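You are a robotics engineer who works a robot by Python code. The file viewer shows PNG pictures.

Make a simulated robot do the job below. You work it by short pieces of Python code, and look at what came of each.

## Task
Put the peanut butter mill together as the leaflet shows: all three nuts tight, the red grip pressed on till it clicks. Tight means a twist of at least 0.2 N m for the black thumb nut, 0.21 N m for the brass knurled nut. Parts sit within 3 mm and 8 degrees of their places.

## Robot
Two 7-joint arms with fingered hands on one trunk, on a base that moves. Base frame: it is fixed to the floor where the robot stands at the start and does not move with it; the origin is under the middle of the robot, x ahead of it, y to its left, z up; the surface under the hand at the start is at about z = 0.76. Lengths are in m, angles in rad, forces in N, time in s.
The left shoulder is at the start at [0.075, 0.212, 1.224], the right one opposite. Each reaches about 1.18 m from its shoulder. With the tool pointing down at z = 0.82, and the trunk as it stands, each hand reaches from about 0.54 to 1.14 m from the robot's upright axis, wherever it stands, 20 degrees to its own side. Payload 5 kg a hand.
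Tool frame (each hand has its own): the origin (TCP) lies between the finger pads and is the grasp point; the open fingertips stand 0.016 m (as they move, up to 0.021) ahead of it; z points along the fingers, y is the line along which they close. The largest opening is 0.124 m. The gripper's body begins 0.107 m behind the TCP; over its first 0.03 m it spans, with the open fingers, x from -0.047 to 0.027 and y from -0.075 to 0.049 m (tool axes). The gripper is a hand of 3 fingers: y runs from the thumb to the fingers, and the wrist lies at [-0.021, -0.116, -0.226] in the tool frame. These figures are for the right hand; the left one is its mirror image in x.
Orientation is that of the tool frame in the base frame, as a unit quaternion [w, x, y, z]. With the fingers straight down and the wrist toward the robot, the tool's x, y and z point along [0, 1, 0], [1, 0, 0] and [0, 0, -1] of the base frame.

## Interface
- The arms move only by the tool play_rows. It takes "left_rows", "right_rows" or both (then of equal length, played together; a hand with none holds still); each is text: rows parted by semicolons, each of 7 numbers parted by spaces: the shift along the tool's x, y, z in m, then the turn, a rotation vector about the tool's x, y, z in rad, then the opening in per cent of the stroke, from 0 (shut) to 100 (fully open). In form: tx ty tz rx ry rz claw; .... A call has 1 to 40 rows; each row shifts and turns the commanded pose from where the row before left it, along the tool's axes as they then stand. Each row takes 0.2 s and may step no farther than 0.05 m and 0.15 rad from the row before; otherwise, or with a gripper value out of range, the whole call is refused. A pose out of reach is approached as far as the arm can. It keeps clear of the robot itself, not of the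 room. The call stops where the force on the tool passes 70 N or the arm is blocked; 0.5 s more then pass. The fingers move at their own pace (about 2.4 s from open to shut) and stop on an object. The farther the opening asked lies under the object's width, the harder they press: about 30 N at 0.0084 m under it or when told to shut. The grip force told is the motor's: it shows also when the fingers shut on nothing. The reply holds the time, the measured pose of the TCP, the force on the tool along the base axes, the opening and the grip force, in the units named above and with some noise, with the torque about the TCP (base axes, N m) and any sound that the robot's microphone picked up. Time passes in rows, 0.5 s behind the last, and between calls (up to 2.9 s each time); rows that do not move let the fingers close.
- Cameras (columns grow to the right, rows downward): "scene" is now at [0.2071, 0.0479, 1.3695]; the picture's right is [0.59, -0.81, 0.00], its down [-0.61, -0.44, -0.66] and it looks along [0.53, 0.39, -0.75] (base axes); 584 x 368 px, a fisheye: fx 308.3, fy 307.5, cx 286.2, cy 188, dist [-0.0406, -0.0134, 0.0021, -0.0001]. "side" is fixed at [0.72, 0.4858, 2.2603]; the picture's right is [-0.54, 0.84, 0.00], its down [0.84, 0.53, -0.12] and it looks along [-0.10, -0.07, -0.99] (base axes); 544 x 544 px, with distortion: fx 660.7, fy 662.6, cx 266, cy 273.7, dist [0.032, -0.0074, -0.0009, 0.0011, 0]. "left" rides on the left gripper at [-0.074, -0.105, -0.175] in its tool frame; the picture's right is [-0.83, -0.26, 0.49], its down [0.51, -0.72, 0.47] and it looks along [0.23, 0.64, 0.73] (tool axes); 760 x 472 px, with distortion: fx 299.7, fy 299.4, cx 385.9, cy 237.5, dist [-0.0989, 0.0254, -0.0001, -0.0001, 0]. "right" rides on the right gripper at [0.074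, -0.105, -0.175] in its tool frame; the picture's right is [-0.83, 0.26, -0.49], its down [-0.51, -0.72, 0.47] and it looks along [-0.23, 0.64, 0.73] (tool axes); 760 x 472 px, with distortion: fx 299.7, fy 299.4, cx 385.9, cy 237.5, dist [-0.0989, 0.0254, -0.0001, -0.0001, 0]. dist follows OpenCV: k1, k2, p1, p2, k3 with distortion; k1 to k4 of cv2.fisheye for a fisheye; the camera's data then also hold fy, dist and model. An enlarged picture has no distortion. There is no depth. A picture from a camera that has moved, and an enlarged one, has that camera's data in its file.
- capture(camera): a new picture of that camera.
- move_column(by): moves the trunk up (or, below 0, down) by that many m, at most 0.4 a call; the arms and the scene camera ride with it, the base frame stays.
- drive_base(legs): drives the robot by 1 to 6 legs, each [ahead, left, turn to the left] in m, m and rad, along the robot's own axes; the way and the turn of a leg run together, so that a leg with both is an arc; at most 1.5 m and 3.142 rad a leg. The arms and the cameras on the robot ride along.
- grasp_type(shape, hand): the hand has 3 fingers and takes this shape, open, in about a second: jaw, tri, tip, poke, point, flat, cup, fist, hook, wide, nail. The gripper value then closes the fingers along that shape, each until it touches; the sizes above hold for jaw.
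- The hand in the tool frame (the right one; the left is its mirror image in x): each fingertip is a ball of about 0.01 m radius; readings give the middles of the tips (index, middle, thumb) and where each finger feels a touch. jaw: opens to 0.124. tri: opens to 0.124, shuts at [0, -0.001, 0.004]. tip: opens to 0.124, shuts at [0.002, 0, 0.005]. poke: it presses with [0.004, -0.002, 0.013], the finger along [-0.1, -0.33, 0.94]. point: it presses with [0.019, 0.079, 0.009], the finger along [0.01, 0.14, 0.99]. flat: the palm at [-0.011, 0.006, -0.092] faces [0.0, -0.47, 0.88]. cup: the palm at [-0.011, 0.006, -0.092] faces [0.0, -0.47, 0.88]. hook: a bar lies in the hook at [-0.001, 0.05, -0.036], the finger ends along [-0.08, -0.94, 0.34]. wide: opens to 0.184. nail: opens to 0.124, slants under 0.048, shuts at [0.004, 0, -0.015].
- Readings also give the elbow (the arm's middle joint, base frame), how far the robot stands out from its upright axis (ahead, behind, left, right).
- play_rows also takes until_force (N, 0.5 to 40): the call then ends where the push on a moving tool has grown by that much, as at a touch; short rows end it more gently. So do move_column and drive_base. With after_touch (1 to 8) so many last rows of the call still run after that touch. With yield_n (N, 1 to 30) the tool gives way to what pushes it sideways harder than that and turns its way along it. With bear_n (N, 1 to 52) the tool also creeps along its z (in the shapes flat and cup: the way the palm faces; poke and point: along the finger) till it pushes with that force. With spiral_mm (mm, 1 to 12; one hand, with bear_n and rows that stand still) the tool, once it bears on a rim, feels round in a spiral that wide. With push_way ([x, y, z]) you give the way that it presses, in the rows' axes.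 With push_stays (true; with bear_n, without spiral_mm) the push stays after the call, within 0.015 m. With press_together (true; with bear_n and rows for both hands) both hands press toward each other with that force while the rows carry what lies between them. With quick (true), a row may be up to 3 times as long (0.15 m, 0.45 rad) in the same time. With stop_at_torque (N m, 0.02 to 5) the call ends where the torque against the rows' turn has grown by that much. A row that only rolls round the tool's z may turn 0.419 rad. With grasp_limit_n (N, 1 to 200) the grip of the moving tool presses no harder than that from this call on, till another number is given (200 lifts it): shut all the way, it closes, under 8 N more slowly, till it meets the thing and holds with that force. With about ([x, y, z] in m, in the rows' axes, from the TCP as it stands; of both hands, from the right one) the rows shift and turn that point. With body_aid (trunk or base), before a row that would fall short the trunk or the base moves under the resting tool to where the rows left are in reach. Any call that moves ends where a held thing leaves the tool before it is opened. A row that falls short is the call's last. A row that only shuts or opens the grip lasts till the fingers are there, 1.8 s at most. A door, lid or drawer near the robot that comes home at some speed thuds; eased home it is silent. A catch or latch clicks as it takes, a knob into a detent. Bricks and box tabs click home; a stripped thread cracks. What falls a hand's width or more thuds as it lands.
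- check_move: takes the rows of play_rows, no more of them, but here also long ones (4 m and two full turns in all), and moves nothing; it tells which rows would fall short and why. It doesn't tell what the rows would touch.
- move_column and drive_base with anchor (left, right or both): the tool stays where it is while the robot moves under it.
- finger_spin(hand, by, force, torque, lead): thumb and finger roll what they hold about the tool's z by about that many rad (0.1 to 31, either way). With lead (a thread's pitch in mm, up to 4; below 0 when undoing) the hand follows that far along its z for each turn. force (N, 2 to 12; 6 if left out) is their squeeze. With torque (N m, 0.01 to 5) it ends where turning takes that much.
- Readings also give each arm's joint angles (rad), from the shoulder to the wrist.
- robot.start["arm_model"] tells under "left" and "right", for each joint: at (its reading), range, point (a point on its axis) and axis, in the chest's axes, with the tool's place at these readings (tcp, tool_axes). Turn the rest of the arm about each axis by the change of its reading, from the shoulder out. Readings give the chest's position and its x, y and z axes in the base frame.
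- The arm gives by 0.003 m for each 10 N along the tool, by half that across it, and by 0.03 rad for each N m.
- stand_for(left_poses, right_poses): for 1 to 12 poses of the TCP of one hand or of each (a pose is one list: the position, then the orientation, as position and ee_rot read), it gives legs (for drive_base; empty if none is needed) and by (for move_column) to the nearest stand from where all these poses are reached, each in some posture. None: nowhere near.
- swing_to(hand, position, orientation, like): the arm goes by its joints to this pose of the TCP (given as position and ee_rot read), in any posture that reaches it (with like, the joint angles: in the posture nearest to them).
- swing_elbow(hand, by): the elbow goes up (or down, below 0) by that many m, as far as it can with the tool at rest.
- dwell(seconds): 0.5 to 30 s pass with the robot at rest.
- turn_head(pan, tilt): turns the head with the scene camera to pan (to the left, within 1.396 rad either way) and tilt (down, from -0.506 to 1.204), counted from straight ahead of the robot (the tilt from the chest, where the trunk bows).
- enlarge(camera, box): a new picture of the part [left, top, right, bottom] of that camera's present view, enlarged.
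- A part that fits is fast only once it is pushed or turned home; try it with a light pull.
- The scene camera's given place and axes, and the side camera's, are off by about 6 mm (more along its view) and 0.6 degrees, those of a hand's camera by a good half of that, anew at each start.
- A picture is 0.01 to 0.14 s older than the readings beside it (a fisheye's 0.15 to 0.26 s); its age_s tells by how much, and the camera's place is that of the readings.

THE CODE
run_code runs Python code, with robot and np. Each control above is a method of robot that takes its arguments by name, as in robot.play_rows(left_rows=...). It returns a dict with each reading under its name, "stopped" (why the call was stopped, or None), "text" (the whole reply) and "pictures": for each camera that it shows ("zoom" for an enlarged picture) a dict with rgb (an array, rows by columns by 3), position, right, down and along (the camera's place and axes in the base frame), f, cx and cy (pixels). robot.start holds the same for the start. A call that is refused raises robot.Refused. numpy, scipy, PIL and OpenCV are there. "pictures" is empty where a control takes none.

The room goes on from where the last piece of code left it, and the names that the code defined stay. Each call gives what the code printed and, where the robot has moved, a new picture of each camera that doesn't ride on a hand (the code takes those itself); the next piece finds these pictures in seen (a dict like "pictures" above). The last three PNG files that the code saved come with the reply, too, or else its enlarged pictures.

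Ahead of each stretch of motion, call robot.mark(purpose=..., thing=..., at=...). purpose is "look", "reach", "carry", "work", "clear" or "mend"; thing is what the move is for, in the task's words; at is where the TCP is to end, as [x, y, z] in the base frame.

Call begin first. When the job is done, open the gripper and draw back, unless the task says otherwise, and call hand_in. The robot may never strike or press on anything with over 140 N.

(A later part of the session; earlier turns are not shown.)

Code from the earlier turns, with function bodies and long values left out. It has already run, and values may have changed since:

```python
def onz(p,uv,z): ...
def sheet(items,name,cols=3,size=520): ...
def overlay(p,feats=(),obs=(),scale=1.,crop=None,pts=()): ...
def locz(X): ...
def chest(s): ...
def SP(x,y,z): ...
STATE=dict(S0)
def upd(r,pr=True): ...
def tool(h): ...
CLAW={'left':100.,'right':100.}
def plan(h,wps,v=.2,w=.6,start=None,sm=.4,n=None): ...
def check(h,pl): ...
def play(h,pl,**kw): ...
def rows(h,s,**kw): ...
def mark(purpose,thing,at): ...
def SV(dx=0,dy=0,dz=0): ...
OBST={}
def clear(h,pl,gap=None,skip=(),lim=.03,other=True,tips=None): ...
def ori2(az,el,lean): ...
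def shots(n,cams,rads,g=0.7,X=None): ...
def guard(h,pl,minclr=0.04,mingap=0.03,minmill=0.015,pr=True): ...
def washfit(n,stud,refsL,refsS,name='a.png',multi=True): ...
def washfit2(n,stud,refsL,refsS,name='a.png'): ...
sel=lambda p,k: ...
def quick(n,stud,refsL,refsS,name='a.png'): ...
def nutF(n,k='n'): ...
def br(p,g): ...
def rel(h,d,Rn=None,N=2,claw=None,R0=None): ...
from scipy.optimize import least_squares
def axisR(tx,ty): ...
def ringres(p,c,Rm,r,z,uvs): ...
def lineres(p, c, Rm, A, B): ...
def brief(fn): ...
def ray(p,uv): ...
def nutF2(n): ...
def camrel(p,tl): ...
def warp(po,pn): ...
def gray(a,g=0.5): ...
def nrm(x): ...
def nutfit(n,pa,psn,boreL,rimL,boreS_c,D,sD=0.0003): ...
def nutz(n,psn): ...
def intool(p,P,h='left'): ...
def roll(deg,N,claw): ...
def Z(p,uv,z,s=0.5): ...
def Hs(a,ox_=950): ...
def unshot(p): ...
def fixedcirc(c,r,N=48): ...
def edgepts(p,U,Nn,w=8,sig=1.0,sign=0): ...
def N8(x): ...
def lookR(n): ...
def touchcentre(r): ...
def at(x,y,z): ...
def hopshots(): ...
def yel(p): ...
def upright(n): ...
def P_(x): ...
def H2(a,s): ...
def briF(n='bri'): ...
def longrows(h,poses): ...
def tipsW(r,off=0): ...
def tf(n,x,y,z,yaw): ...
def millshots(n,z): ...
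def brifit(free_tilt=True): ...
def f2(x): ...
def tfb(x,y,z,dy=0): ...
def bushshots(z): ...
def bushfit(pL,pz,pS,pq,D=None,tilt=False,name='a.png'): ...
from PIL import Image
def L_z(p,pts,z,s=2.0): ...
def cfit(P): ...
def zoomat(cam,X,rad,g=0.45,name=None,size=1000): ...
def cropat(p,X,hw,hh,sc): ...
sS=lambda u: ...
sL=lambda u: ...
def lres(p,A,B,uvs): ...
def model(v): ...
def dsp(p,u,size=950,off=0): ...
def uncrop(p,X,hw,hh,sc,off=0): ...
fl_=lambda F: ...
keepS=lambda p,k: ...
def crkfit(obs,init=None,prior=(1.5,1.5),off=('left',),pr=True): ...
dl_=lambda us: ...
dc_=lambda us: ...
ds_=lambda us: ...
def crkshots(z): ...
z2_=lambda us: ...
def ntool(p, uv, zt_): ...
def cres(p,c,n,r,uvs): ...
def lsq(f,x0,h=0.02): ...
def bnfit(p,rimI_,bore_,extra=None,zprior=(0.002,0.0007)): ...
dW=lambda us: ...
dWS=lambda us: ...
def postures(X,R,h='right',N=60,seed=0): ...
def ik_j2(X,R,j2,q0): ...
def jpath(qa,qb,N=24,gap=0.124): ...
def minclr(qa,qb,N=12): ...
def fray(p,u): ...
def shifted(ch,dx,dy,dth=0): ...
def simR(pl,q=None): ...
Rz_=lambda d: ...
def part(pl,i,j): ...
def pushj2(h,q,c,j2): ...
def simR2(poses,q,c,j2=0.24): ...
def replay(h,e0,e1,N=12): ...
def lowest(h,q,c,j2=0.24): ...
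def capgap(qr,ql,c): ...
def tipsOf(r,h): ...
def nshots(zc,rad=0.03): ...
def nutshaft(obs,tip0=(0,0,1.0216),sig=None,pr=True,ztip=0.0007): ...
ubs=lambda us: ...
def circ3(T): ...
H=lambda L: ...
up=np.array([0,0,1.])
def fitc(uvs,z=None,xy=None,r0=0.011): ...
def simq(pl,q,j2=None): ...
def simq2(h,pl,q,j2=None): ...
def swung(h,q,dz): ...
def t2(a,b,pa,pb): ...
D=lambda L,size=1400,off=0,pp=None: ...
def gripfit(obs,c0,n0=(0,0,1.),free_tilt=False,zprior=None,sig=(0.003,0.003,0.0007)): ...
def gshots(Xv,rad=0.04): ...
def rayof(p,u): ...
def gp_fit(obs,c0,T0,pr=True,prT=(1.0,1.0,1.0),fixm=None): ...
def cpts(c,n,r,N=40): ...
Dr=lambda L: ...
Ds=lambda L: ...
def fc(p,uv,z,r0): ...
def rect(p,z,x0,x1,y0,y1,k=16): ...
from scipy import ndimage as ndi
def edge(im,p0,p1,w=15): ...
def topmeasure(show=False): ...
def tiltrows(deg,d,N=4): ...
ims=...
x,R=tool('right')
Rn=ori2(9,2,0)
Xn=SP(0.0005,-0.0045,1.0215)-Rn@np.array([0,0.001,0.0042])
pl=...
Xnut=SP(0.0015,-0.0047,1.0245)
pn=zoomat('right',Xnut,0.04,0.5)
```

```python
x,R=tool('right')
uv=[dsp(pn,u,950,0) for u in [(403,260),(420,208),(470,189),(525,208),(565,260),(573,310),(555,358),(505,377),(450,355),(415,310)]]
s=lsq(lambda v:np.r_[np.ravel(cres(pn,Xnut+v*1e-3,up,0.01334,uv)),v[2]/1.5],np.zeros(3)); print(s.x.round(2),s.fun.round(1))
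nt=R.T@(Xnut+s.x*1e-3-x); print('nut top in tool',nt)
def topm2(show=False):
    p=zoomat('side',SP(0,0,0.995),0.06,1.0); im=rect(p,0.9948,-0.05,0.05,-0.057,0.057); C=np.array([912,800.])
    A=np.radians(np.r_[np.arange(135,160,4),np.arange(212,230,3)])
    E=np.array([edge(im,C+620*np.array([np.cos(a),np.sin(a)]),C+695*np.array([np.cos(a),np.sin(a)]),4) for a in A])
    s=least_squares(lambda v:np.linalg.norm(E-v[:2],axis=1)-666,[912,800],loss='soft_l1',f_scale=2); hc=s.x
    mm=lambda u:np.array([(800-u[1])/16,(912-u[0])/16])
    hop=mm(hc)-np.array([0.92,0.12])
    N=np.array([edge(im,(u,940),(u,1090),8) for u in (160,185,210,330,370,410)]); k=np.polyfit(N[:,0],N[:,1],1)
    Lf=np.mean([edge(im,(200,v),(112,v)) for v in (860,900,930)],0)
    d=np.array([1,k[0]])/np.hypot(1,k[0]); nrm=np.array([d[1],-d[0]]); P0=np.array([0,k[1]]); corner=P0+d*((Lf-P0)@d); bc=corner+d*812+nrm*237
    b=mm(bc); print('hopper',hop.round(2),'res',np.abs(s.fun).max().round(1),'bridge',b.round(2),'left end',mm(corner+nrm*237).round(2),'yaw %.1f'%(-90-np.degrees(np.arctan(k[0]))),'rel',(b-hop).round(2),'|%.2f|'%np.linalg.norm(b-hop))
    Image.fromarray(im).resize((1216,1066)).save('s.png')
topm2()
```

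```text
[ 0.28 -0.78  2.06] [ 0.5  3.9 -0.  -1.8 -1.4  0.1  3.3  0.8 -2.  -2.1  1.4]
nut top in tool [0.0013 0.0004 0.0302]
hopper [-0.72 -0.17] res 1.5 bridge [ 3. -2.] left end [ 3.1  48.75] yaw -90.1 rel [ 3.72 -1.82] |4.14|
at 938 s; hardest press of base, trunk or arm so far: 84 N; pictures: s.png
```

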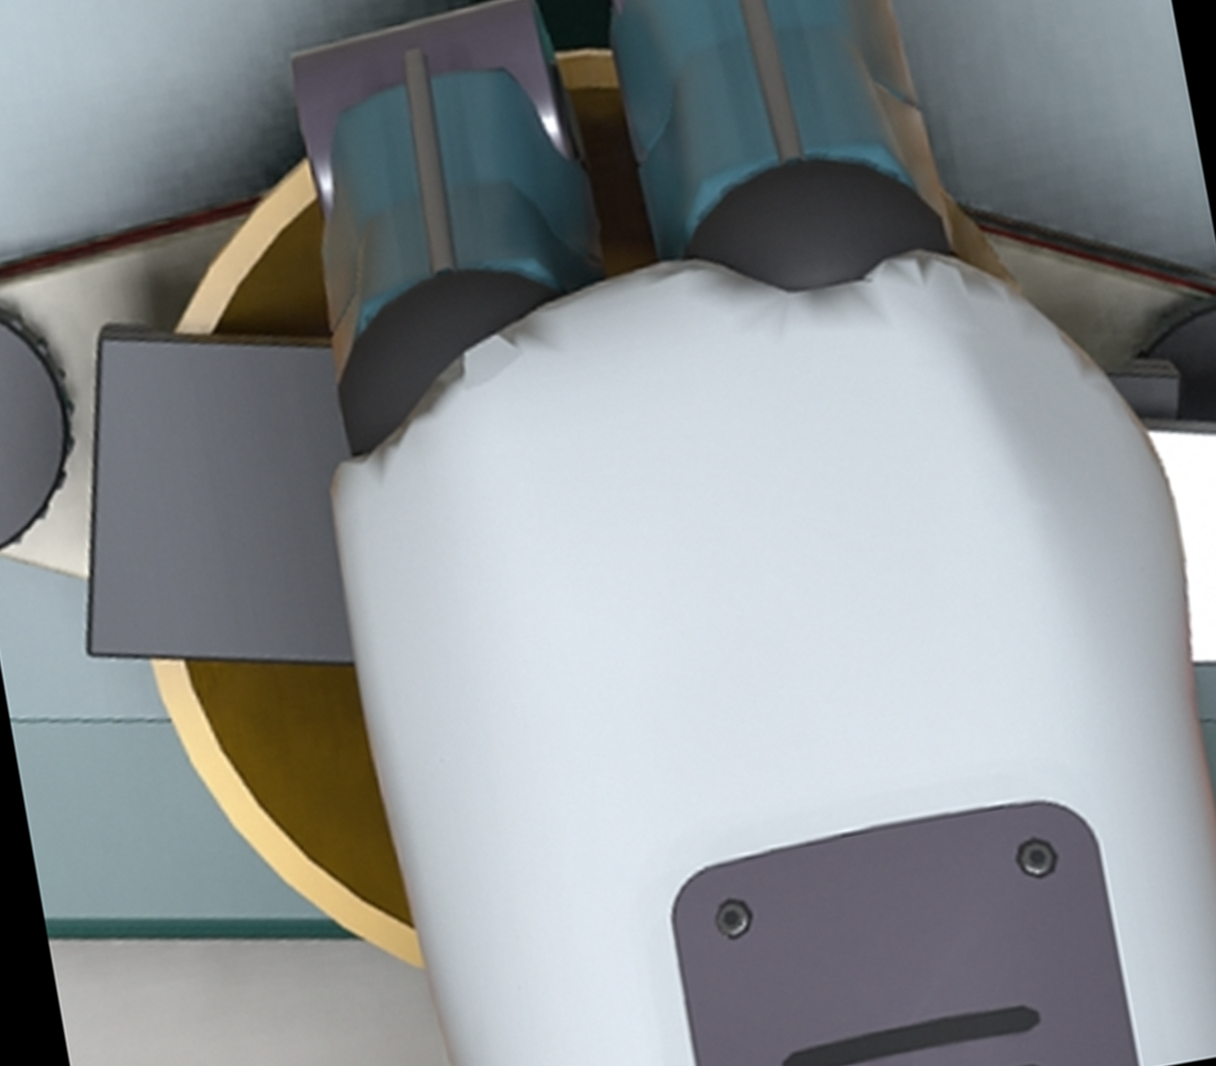

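```python
def topm2(show=True):
    p=zoomat('side',SP(0,0,0.995),0.06,1.0); im=rect(p,0.9948,-0.05,0.05,-0.057,0.057); C=np.array([912,800.])
    A=np.radians(np.r_[np.arange(135,160,4),np.arange(212,230,3)])
    E=np.array([edge(im,C+620*np.array([np.cos(a),np.sin(a)]),C+695*np.array([np.cos(a),np.sin(a)]),4) for a in A])
    s=least_squares(lambda v:np.linalg.norm(E-v[:2],axis=1)-666,[912,800],loss='soft_l1',f_scale=2); hc=s.x
    mm=lambda u:np.array([(800-u[1])/16,(912-u[0])/16])
    hop=mm(hc)-np.array([0.92,0.12])
    N=np.array([edge(im,(u,940),(u,1090),12) for u in (330,360,390,420,450,480)]); k=np.polyfit(N[:,0],N[:,1],1)
    Lf=np.mean([edge(im,(200,v),(100,v)) for v in (860,900,930)],0)
    d=np.array([1,k[0]])/np.hypot(1,k[0]); nrm=np.array([d[1],-d[0]]); P0=np.array([0,k[1]]); corner=P0+d*((Lf-P0)@d); bc=corner+d*812+nrm*237
    b=mm(bc); print('hopper',hop.round(2),'res',np.abs(s.fun).max().round(1),'bridge',b.round(2),'left end',mm(corner+nrm*237).round(2),'yaw %.1f'%(-90-np.degrees(np.arctan(k[0]))),'rel',(b-hop).round(2),'|%.2f|'%np.linalg.norm(b-hop))
    return Image.fromarray(im).resize((1216,1066))
topm2()
d=np.array([0.0012,-0.0005,0.0305])
s=['%.5f %.5f %.5f 0 0 0 %g'%(*(d*w),c_) for w,c_ in ((0.4,40),(0.35,37),(0.25,34))]+['0 0 0 0 0 0 34']
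r=rows('right',';'.join(s),until_force=3)
if not r['stopped']:
    r=rows('right','0 0 0 0 0 0 0;0 0 0 0 0 0 0;0 0 0 0 0 0 0',grasp_limit_n=12); CLAW['right']=0
im=topm2()
sheet([im,zoomat('right',SP(0,0,1.01),0.05,0.5),zoomat('left',SP(0,0,1.0),0.06,0.5)],'s.png',2,950)
```

```text
hopper [-0.72 -0.17] res 1.5 bridge [ 1.81 -2.29] left end [ 3.61 48.43] yaw -92.0 rel [ 2.53 -2.12] |3.30|
right t 939.5 at [ 0.0002 -0.0053  1.0259] ang [ 8.92 -0.01  2.82] F [0.5 0.6 0.1] T [-0.01  0.01 -0.01] gap 0.0429 grip 0.0
   tips [[0.012, 0.0312, 0.0052], [-0.0119, 0.0316, 0.005], [0.0005, -0.0322, 0.003]] q [1.393, 0.223, -0.496, 1.726, 0.351, -1.763, 0.468] elb [-0.36 -0.27  0.95] clr [0.497 0.185 0.198]
   ! right joints allow a turn about the tool's z of: [0.524, -3.491]
   ! hardest press of base, trunk or arm so far: 84 N
   ! stops so far: 2
right t 941.6 at [ 0.0002 -0.0053  1.0257] ang [ 8.91 -0.04  2.78] F [-0.9  0.3 -0.4] T [-0.02  0.02 -0.04] gap 0.019 grip 10.1
   tips [[0.0116, 0.0179, 0.0047], [-0.0114, 0.0191, 0.005], [0.0001, -0.0214, 0.0041]] q [1.393, 0.223, -0.496, 1.726, 0.351, -1.763, 0.468] elb [-0.36 -0.27  0.95] clr [0.497 0.185 0.198]
   ! left_mean force: [0.12, -0.03, 0.07]
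   ! right_mean force: [-0.06, -0.01, 0.25]
   ! right_touch: [[0.0077, 0.0131, 0.005], [-0.0083, 0.0124, 0.004], [0.0003, -0.0139, 0.0036]]
   ! right joints allow a turn about the tool's z of: [0.524, -3.491]
   ! hardest press of base, trunk or arm so far: 84 N
   ! stops so far: 2
hopper [-0.78 -0.24] res 11.1 bridge [ 1.61 -2.4 ] left end [ 3.32 48.32] yaw -91.9 rel [ 2.39 -2.16] |3.22|
at 942 s; hardest press of base, trunk or arm so far: 84 N; pictures: scene, side, s.png
```

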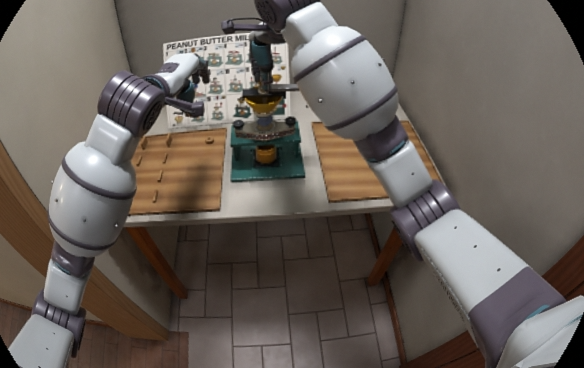

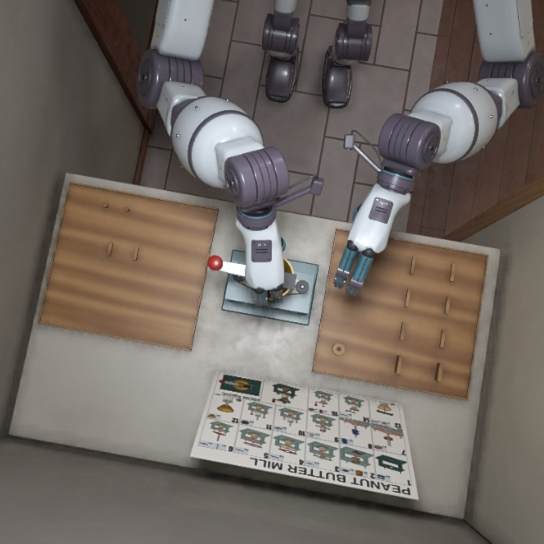

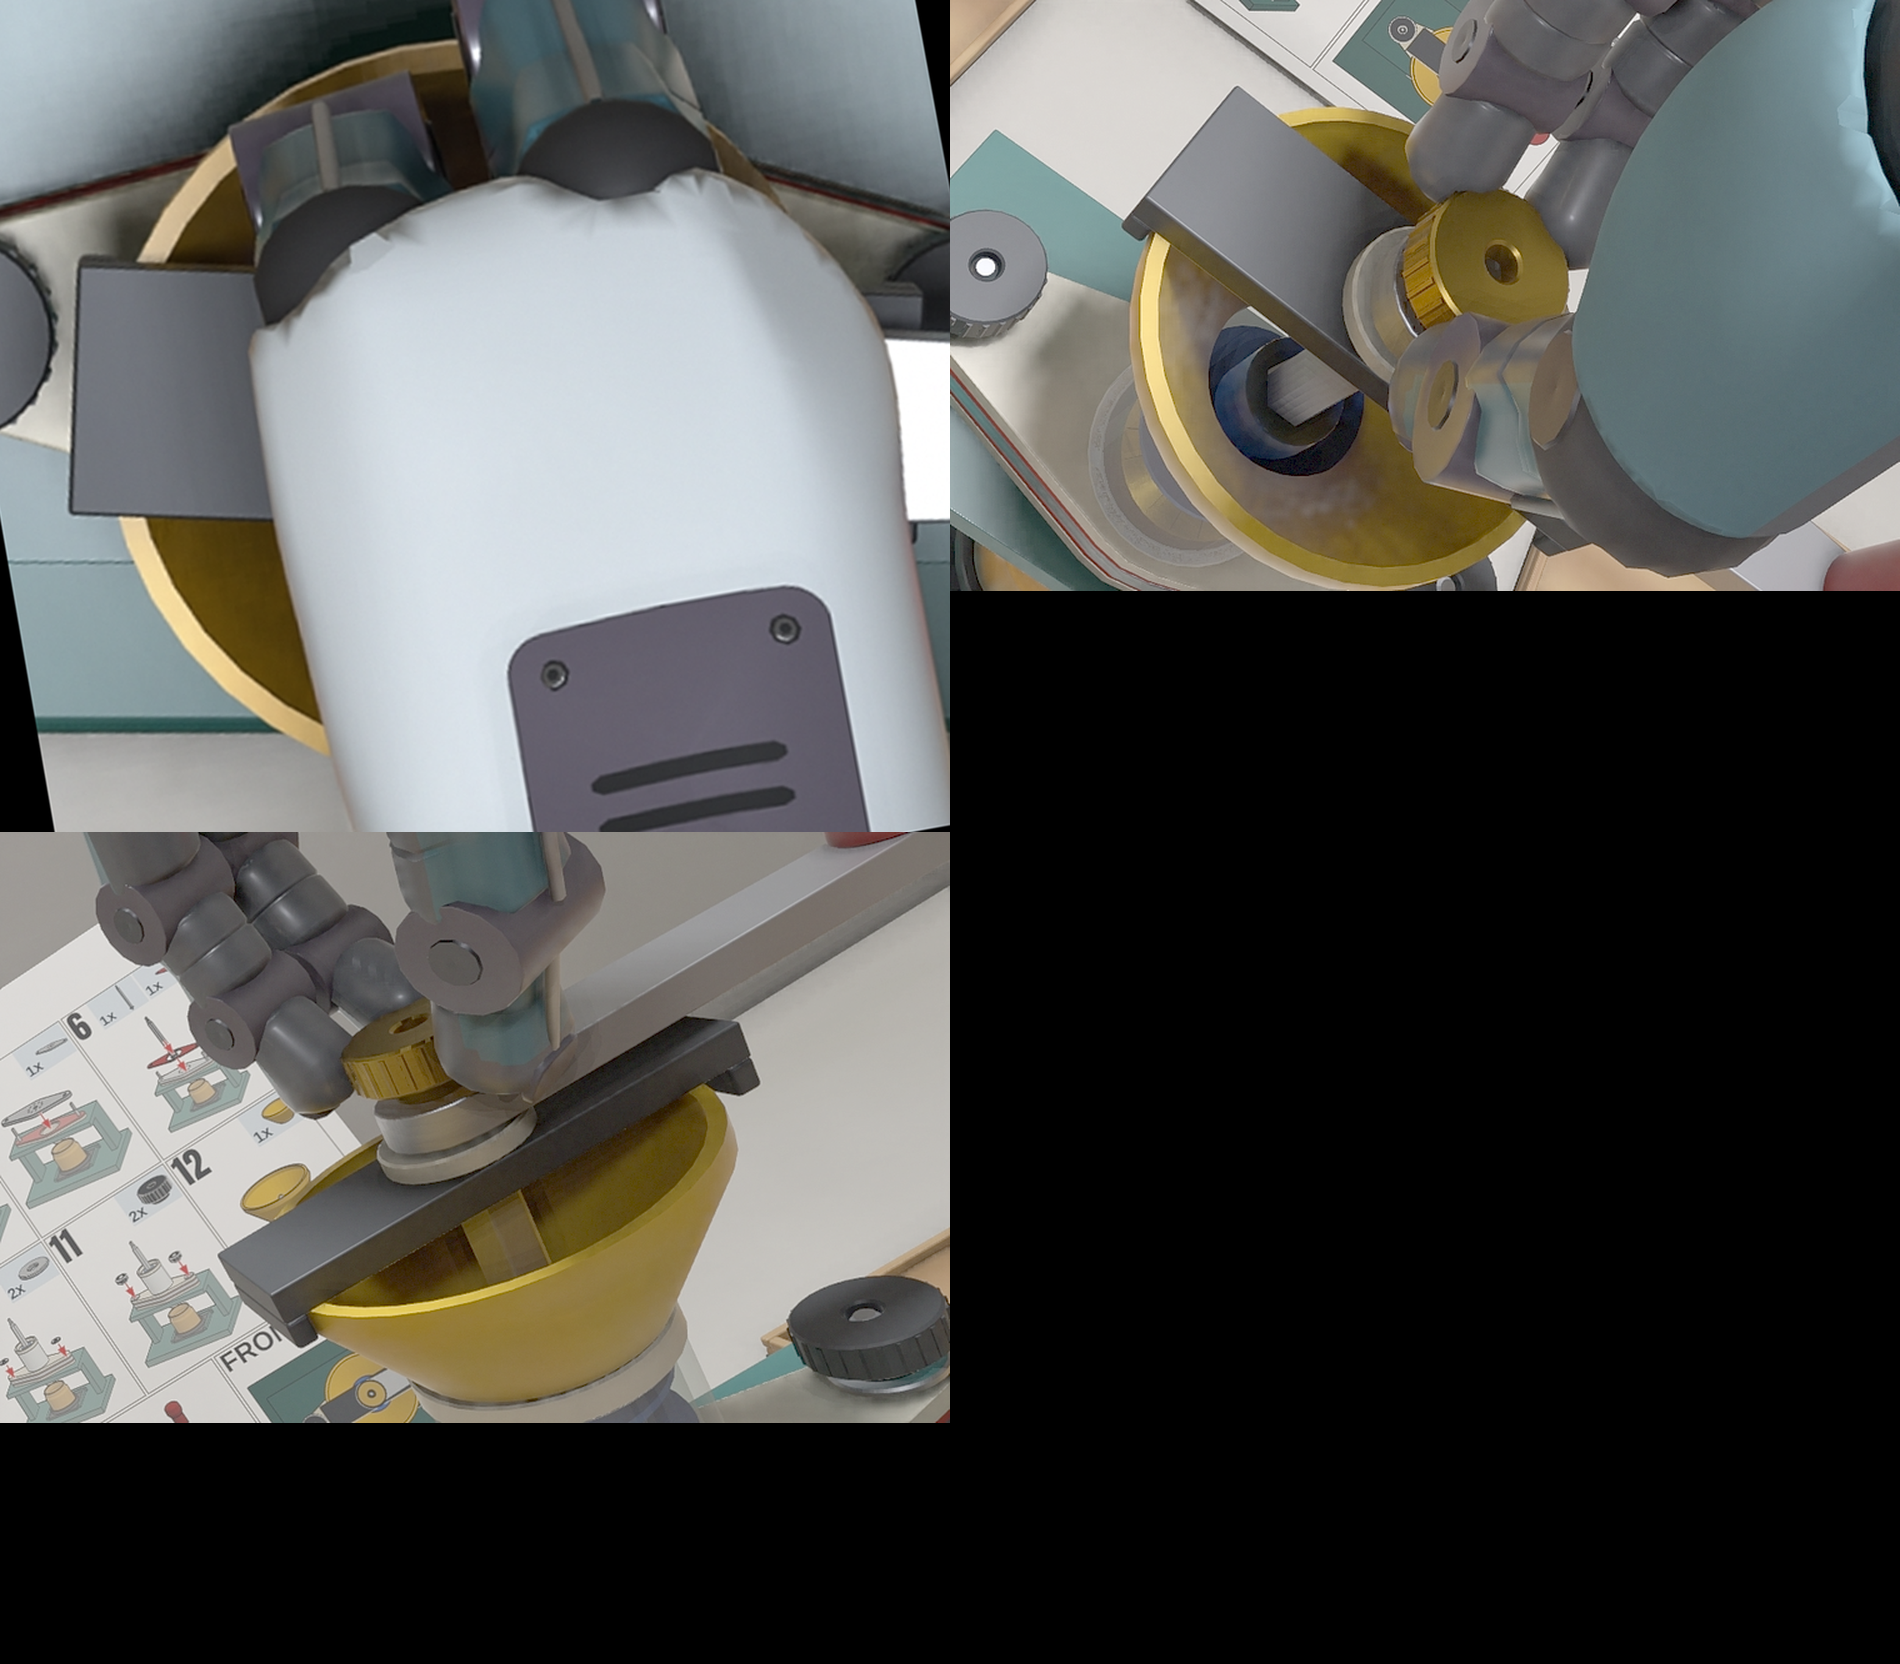

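```python
s=rel('right',SV(-0.0005,0.002,0),None,N=2)+rel('right',SV(-0.003,0.0003,0),None,N=4)+['0 0 0 0 0 0 0']*3
r=rows('right',';'.join(s),until_force=6)
im=topm2()
sheet([im,zoomat('right',SP(0,0,1.01),0.05,0.5)],'s.png',2,950)
```

```text
right t 944.2 at [-0.0035 -0.0029  1.0262] ang [ 8.98 -0.02  2.86] F [ 0.1 -0.1  1.2] T [-0.01 -0.06  0.04] gap 0.0197 grip 12.3
   tips [[0.0116, 0.0179, 0.0047], [-0.0129, 0.018, 0.0056], [0.0001, -0.0219, 0.0029]] q [1.389, 0.222, -0.499, 1.737, 0.346, -1.765, 0.473] elb [-0.37 -0.27  0.95] clr [0.495 0.186 0.198]
   ! left_mean force: [-0.12, 0.12, 0.31]
   ! right_mean force: [0.69, -0.28, 0.45]
   ! right_touch: [[0.0082, 0.0111, 0.004], [-0.0086, 0.0122, 0.0036], [-0.0004, -0.0132, 0.0026]]
   ! right joints allow a turn about the tool's z of: [0.524, -3.491]
   ! hardest press of base, trunk or arm so far: 84 N
   ! stops so far: 2
hopper [-1.99  0.53] res 21.8 bridge [ 0.19 -1.38] left end [ 0.94 49.36] yaw -90.8 rel [ 2.18 -1.92] |2.90|
at 944 s; hardest press of base, trunk or arm so far: 84 N; pictures: scene, side, s.png
```

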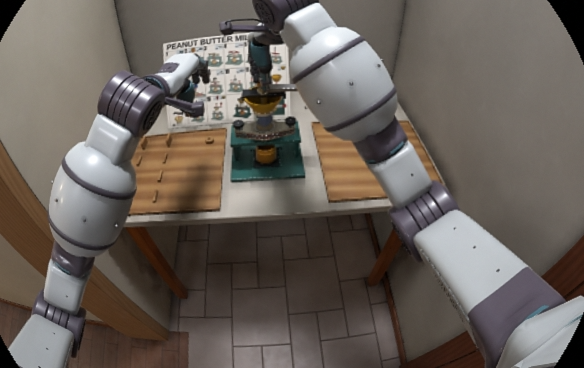

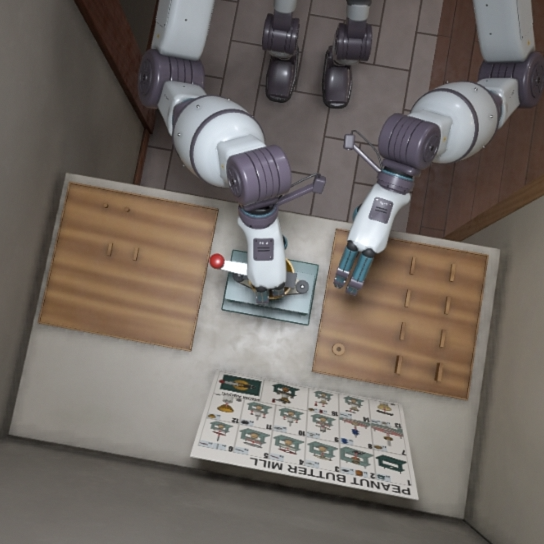

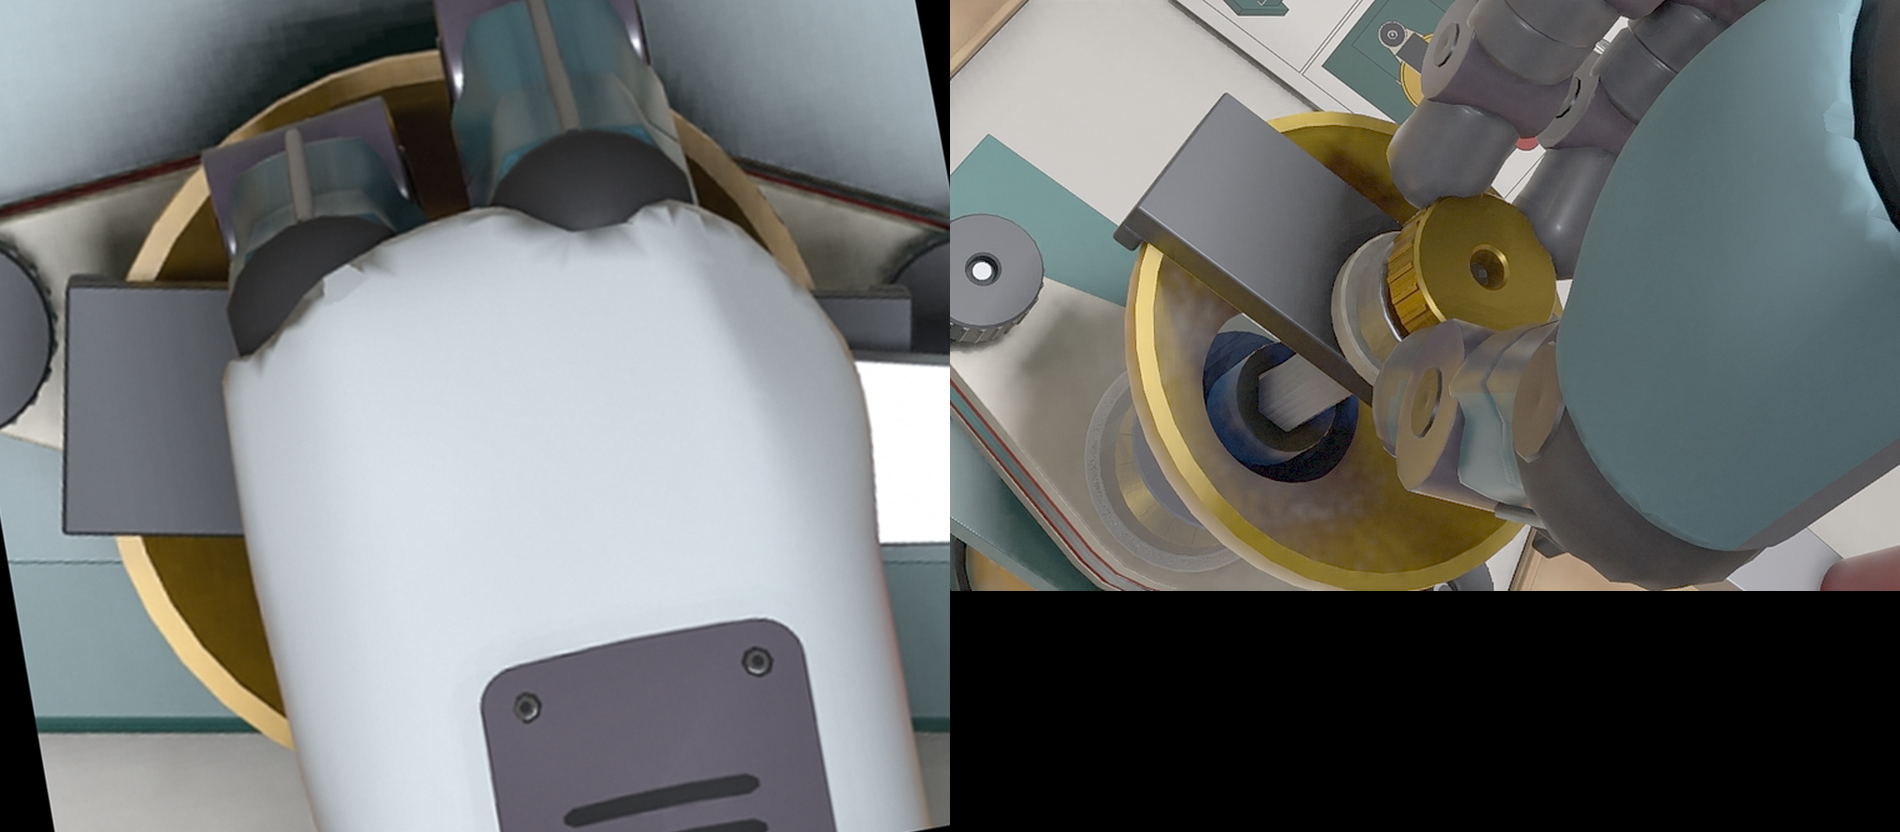

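```python
s=rel('right',SV(-0.002,0.0008,0),None,N=4)+['0 0 0 0 0 0 0']*3
r=rows('right',';'.join(s),until_force=5)
im=topm2()
sheet([im,zoomat('left',SP(0,0,0.98),0.06,0.5)],'s.png',2,950)
```

```text
right t 945.8 at [-0.0066 -0.0008  1.0258] ang [8.98 0.06 2.87] F [ 1.  -0.7  2.7] T [ 0.02 -0.05 -0.01] gap 0.0197 grip 11.9
   tips [[0.0116, 0.0179, 0.0047], [-0.0129, 0.018, 0.0056], [0.0001, -0.0219, 0.0029]] q [1.388, 0.22, -0.501, 1.74, 0.344, -1.768, 0.476] elb [-0.36 -0.27  0.95] clr [0.493 0.187 0.198]
   ! left_mean force: [-0.04, -0.15, 0.26]
   ! right_mean force: [0.97, -0.35, 2.58]
   ! right_touch: [[0.0075, 0.0116, 0.0054], [-0.0088, 0.0129, 0.0035], [-0.0021, -0.0132, 0.0031]]
   ! right joints allow a turn about the tool's z of: [0.524, -3.491]
   ! hardest press of base, trunk or arm so far: 84 N
   ! stops so far: 2
hopper [-2.32  0.83] res 36.0 bridge [-2.22 -0.44] left end [-1.18 50.3 ] yaw -91.2 rel [ 0.1  -1.28] |1.28|
at 946 s; hardest press of base, trunk or arm so far: 84 N; pictures: scene, side, s.png
```

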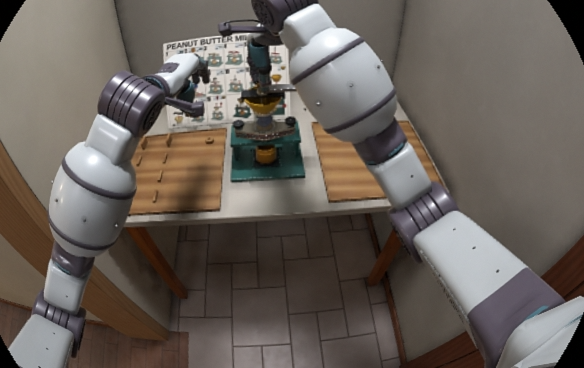

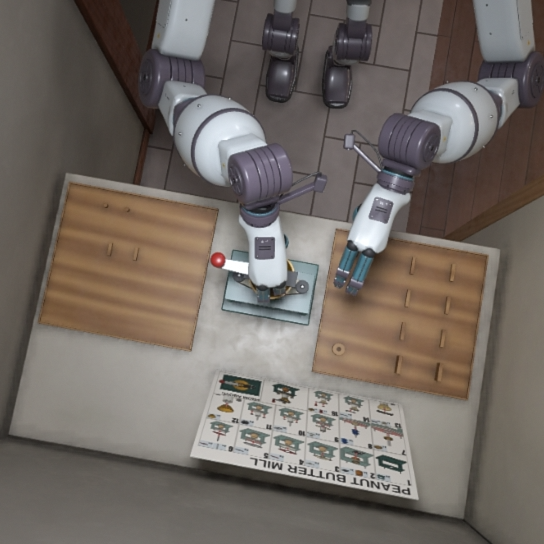

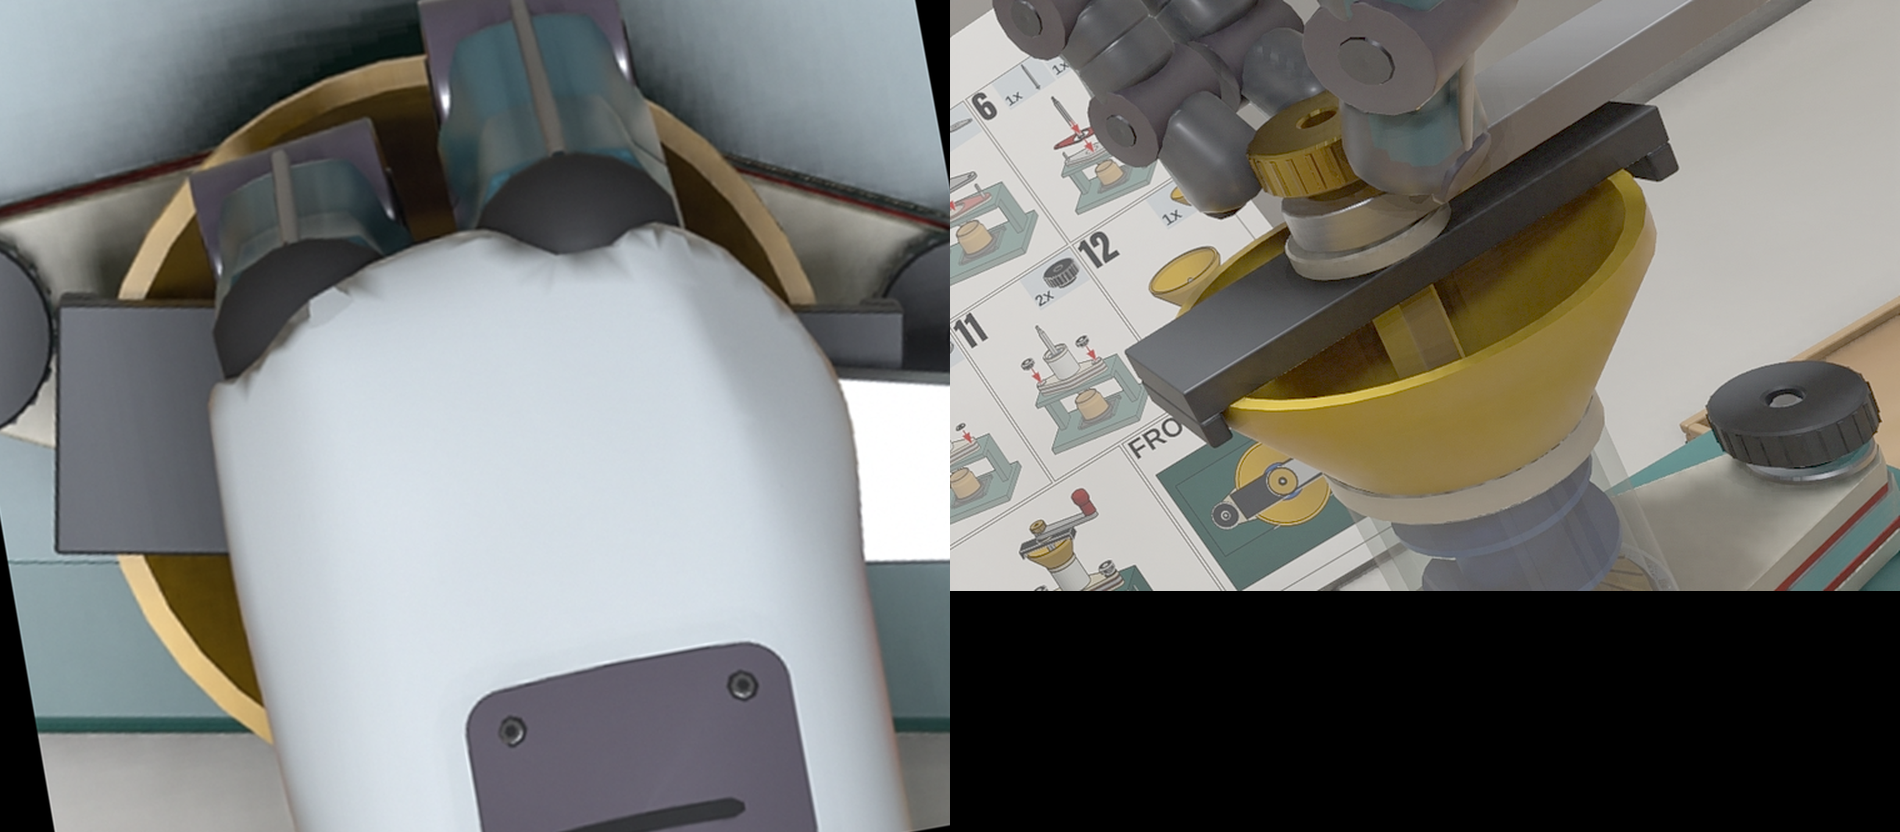

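```python
x,R=tool('right')
s=rel('right',SV(0.003,-0.0006,0.0003),Rz_(1.2)@R,N=4)+rel('right',SV(0.0003,-0.002,0),None,N=3,R0=Rz_(1.2)@R)+['0 0 0 0 0 0 0']*3
r=rows('right',';'.join(s),until_force=6)
im=topm2()
pg_=zoomat('side',SP(0,-0.1,1.04),0.04,0.8)
sheet([im,pg_],'s.png',2,950)
g=pg_['rgb'].astype(float); msk=(g[...,0]>1.5*g[...,1])&(g[...,0]>80); lab,nl=ndi.label(ndi.binary_fill_holes(ndi.binary_closing(msk,iterations=3))); i=np.argmax(np.bincount(lab.ravel())[1:])+1; cy,cx=ndi.center_of_mass(lab==i); print('grip head',locz(onz(pg_,(cx,cy),1.043)))
```

```text
right t 948.0 at [-0.0021 -0.0028  1.0271] ang [10.1  -0.04  2.66] F [0.2 0.2 3. ] T [-0.   -0.05 -0.01] gap 0.0203 grip 12.1
   tips [[0.0116, 0.0179, 0.0047], [-0.0129, 0.018, 0.0056], [0.0001, -0.0219, 0.0029]] q [1.389, 0.223, -0.494, 1.73, 0.363, -1.761, 0.456] elb [-0.37 -0.27  0.95] clr [0.498 0.185 0.198]
   ! left_mean force: [0.02, -0.2, 0.29]
   ! right_mean force: [0.63, 0.06, 3.03]
   ! right_touch: [[0.0081, 0.0117, 0.0046], [-0.0095, 0.0126, 0.004], [0.0005, -0.0125, 0.0031]]
   ! right joints allow a turn about the tool's z of: [0.698, -3.491]
   ! hardest press of base, trunk or arm so far: 84 N
   ! stops so far: 2
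hopper [-1.74  0.14] res 26.0 bridge [-1.09 -1.2 ] left end [ 0.11 49.54] yaw -91.4 rel [ 0.66 -1.34] |1.49|
grip head [-0.003  -0.1038  1.043 ]
at 948 s; hardest press of base, trunk or arm so far: 84 N; pictures: scene, side, s.png
```

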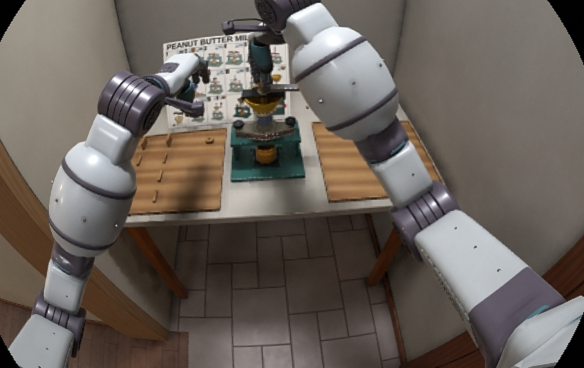

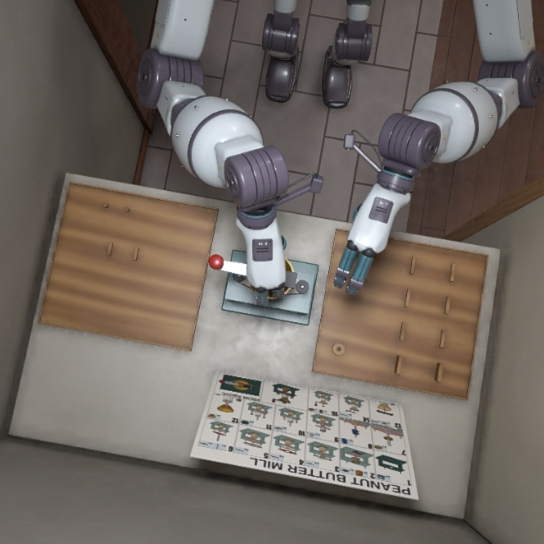

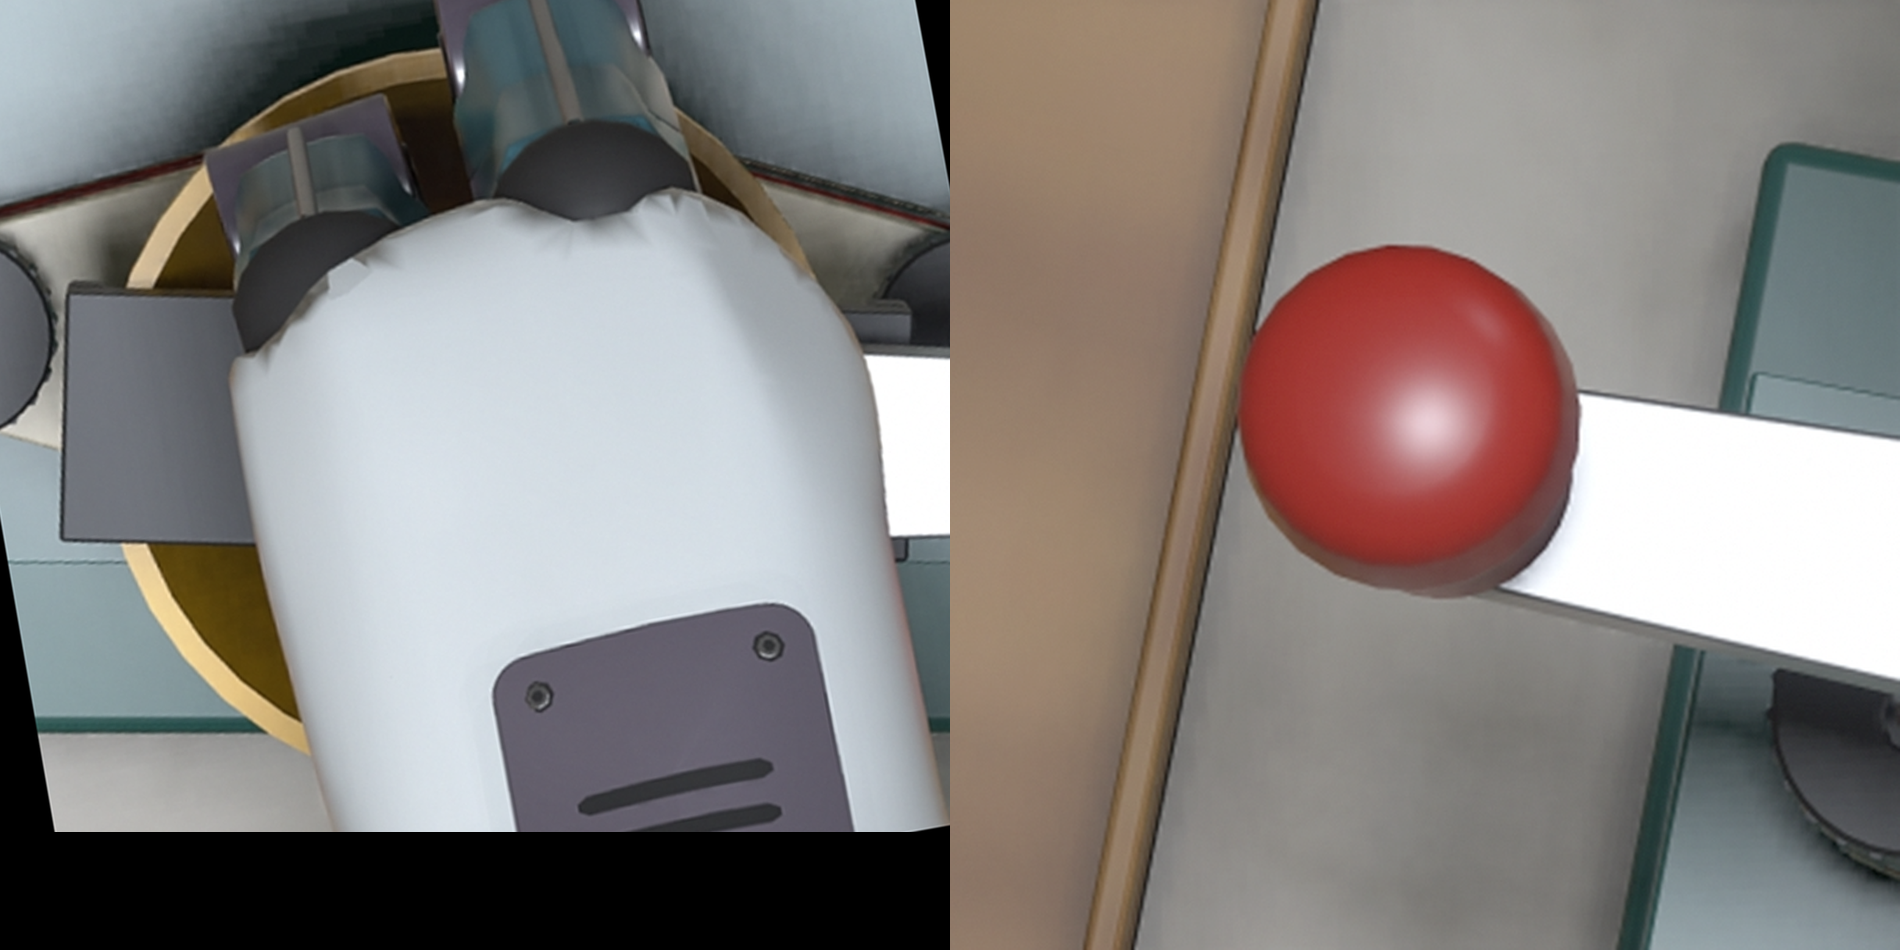

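```python
mark('clear','brass knurled nut',SP(-0.002,-0.004,1.027))
s=rel('right',SV(-0.0002,-0.001,0.0003),None,N=2)+['0 0 0 0 0 0 20','0 0 0 0 0 0 28','0 0 0 0 0 0 42']
r=rows('right',';'.join(s)); CLAW['right']=42
im=topm2(); im.save('s.png')
x,R=tool('right'); ch=chest(STATE)
for tgt,o in (((-0.14,-0.12,1.11),(10,20,0)),((-0.16,-0.15,1.09),(10,25,0)),((-0.15,-0.10,1.10),(15,25,0))):
    pl=plan('right',[(x+[0,0,0.035],R,{'v':0.12}),(SP(-0.04,-0.02,1.09),ori2(10,10,0),{}),(SP(*tgt),ori2(*o),{'claw':70})],v=0.2,w=0.6)
    try: guard('right',pl,0.08,0.02)
    except AssertionError as e: print(e)
    clear('right',pl)
```

```text
right t 950.4 at [-0.002  -0.0056  1.0251] ang [10.04 -0.    2.46] F [ 0.7  0.3 -0.3] T [ 0.   -0.02  0.01] gap 0.0512 grip 0.0
   tips [[0.0134, 0.0358, 0.0047], [-0.0121, 0.036, 0.0052], [0.0005, -0.0371, 0.0036]] q [1.388, 0.225, -0.494, 1.731, 0.363, -1.761, 0.456] elb [-0.37 -0.28  0.95] clr [0.499 0.184 0.198]
   ! left_mean force: [-0.02, 0.15, 0.06]
   ! right_mean force: [0.1, 0.02, 0.38]
   ! right joints allow a turn about the tool's z of: [0.698, -3.491]
   ! hardest press of base, trunk or arm so far: 84 N
   ! stops so far: 2
hopper [-1.19 -0.32] res 15.9 bridge [-0.61 -1.8 ] left end [ 1.23 48.92] yaw -92.1 rel [ 0.57 -1.48] |1.59|
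guard: rows 9 clr [0.501 0.072 0.199] armgap 0.065 mill 0.140(row 1) margin 0.18(j6) err 0.0000 q [ 1.2   0.45 -0.28  2.3   0.42 -1.82  0.48]
unsafe path
clear: shaft 15.4 mm (row 1), hopOn 26.8 mm (row 1), briOn 24.1 mm (row 1), crkOn 12.4 mm (row 1), bnOn 9.2 mm (row 1)
guard: rows 10 clr [0.501 0.035 0.199] armgap 0.065 mill 0.140(row 1) margin 0.11(j4) err 0.0000 q [ 1.05  0.52 -0.21  2.4   0.41 -1.69  0.48]
unsafe path
clear: shaft 15.4 mm (row 1), hopOn 26.8 mm (row 1), briOn 24.1 mm (row 1), crkOn 12.4 mm (row 1), bnOn 9.2 mm (row 1)
guard: rows 9 clr [0.501 0.066 0.199] armgap 0.065 mill 0.140(row 1) margin 0.16(j4) err 0.0000 q [ 1.13  0.46 -0.28  2.36  0.42 -1.68  0.45]
unsafe path
clear: shaft 15.4 mm (row 1), hopOn 26.7 mm (row 1), briOn 24.0 mm (row 1), crkOn 12.3 mm (row 1), bnOn 9.2 mm (row 1)
at 950 s; hardest press of base, trunk or arm so far: 84 N; pictures: scene, side, s.png
```

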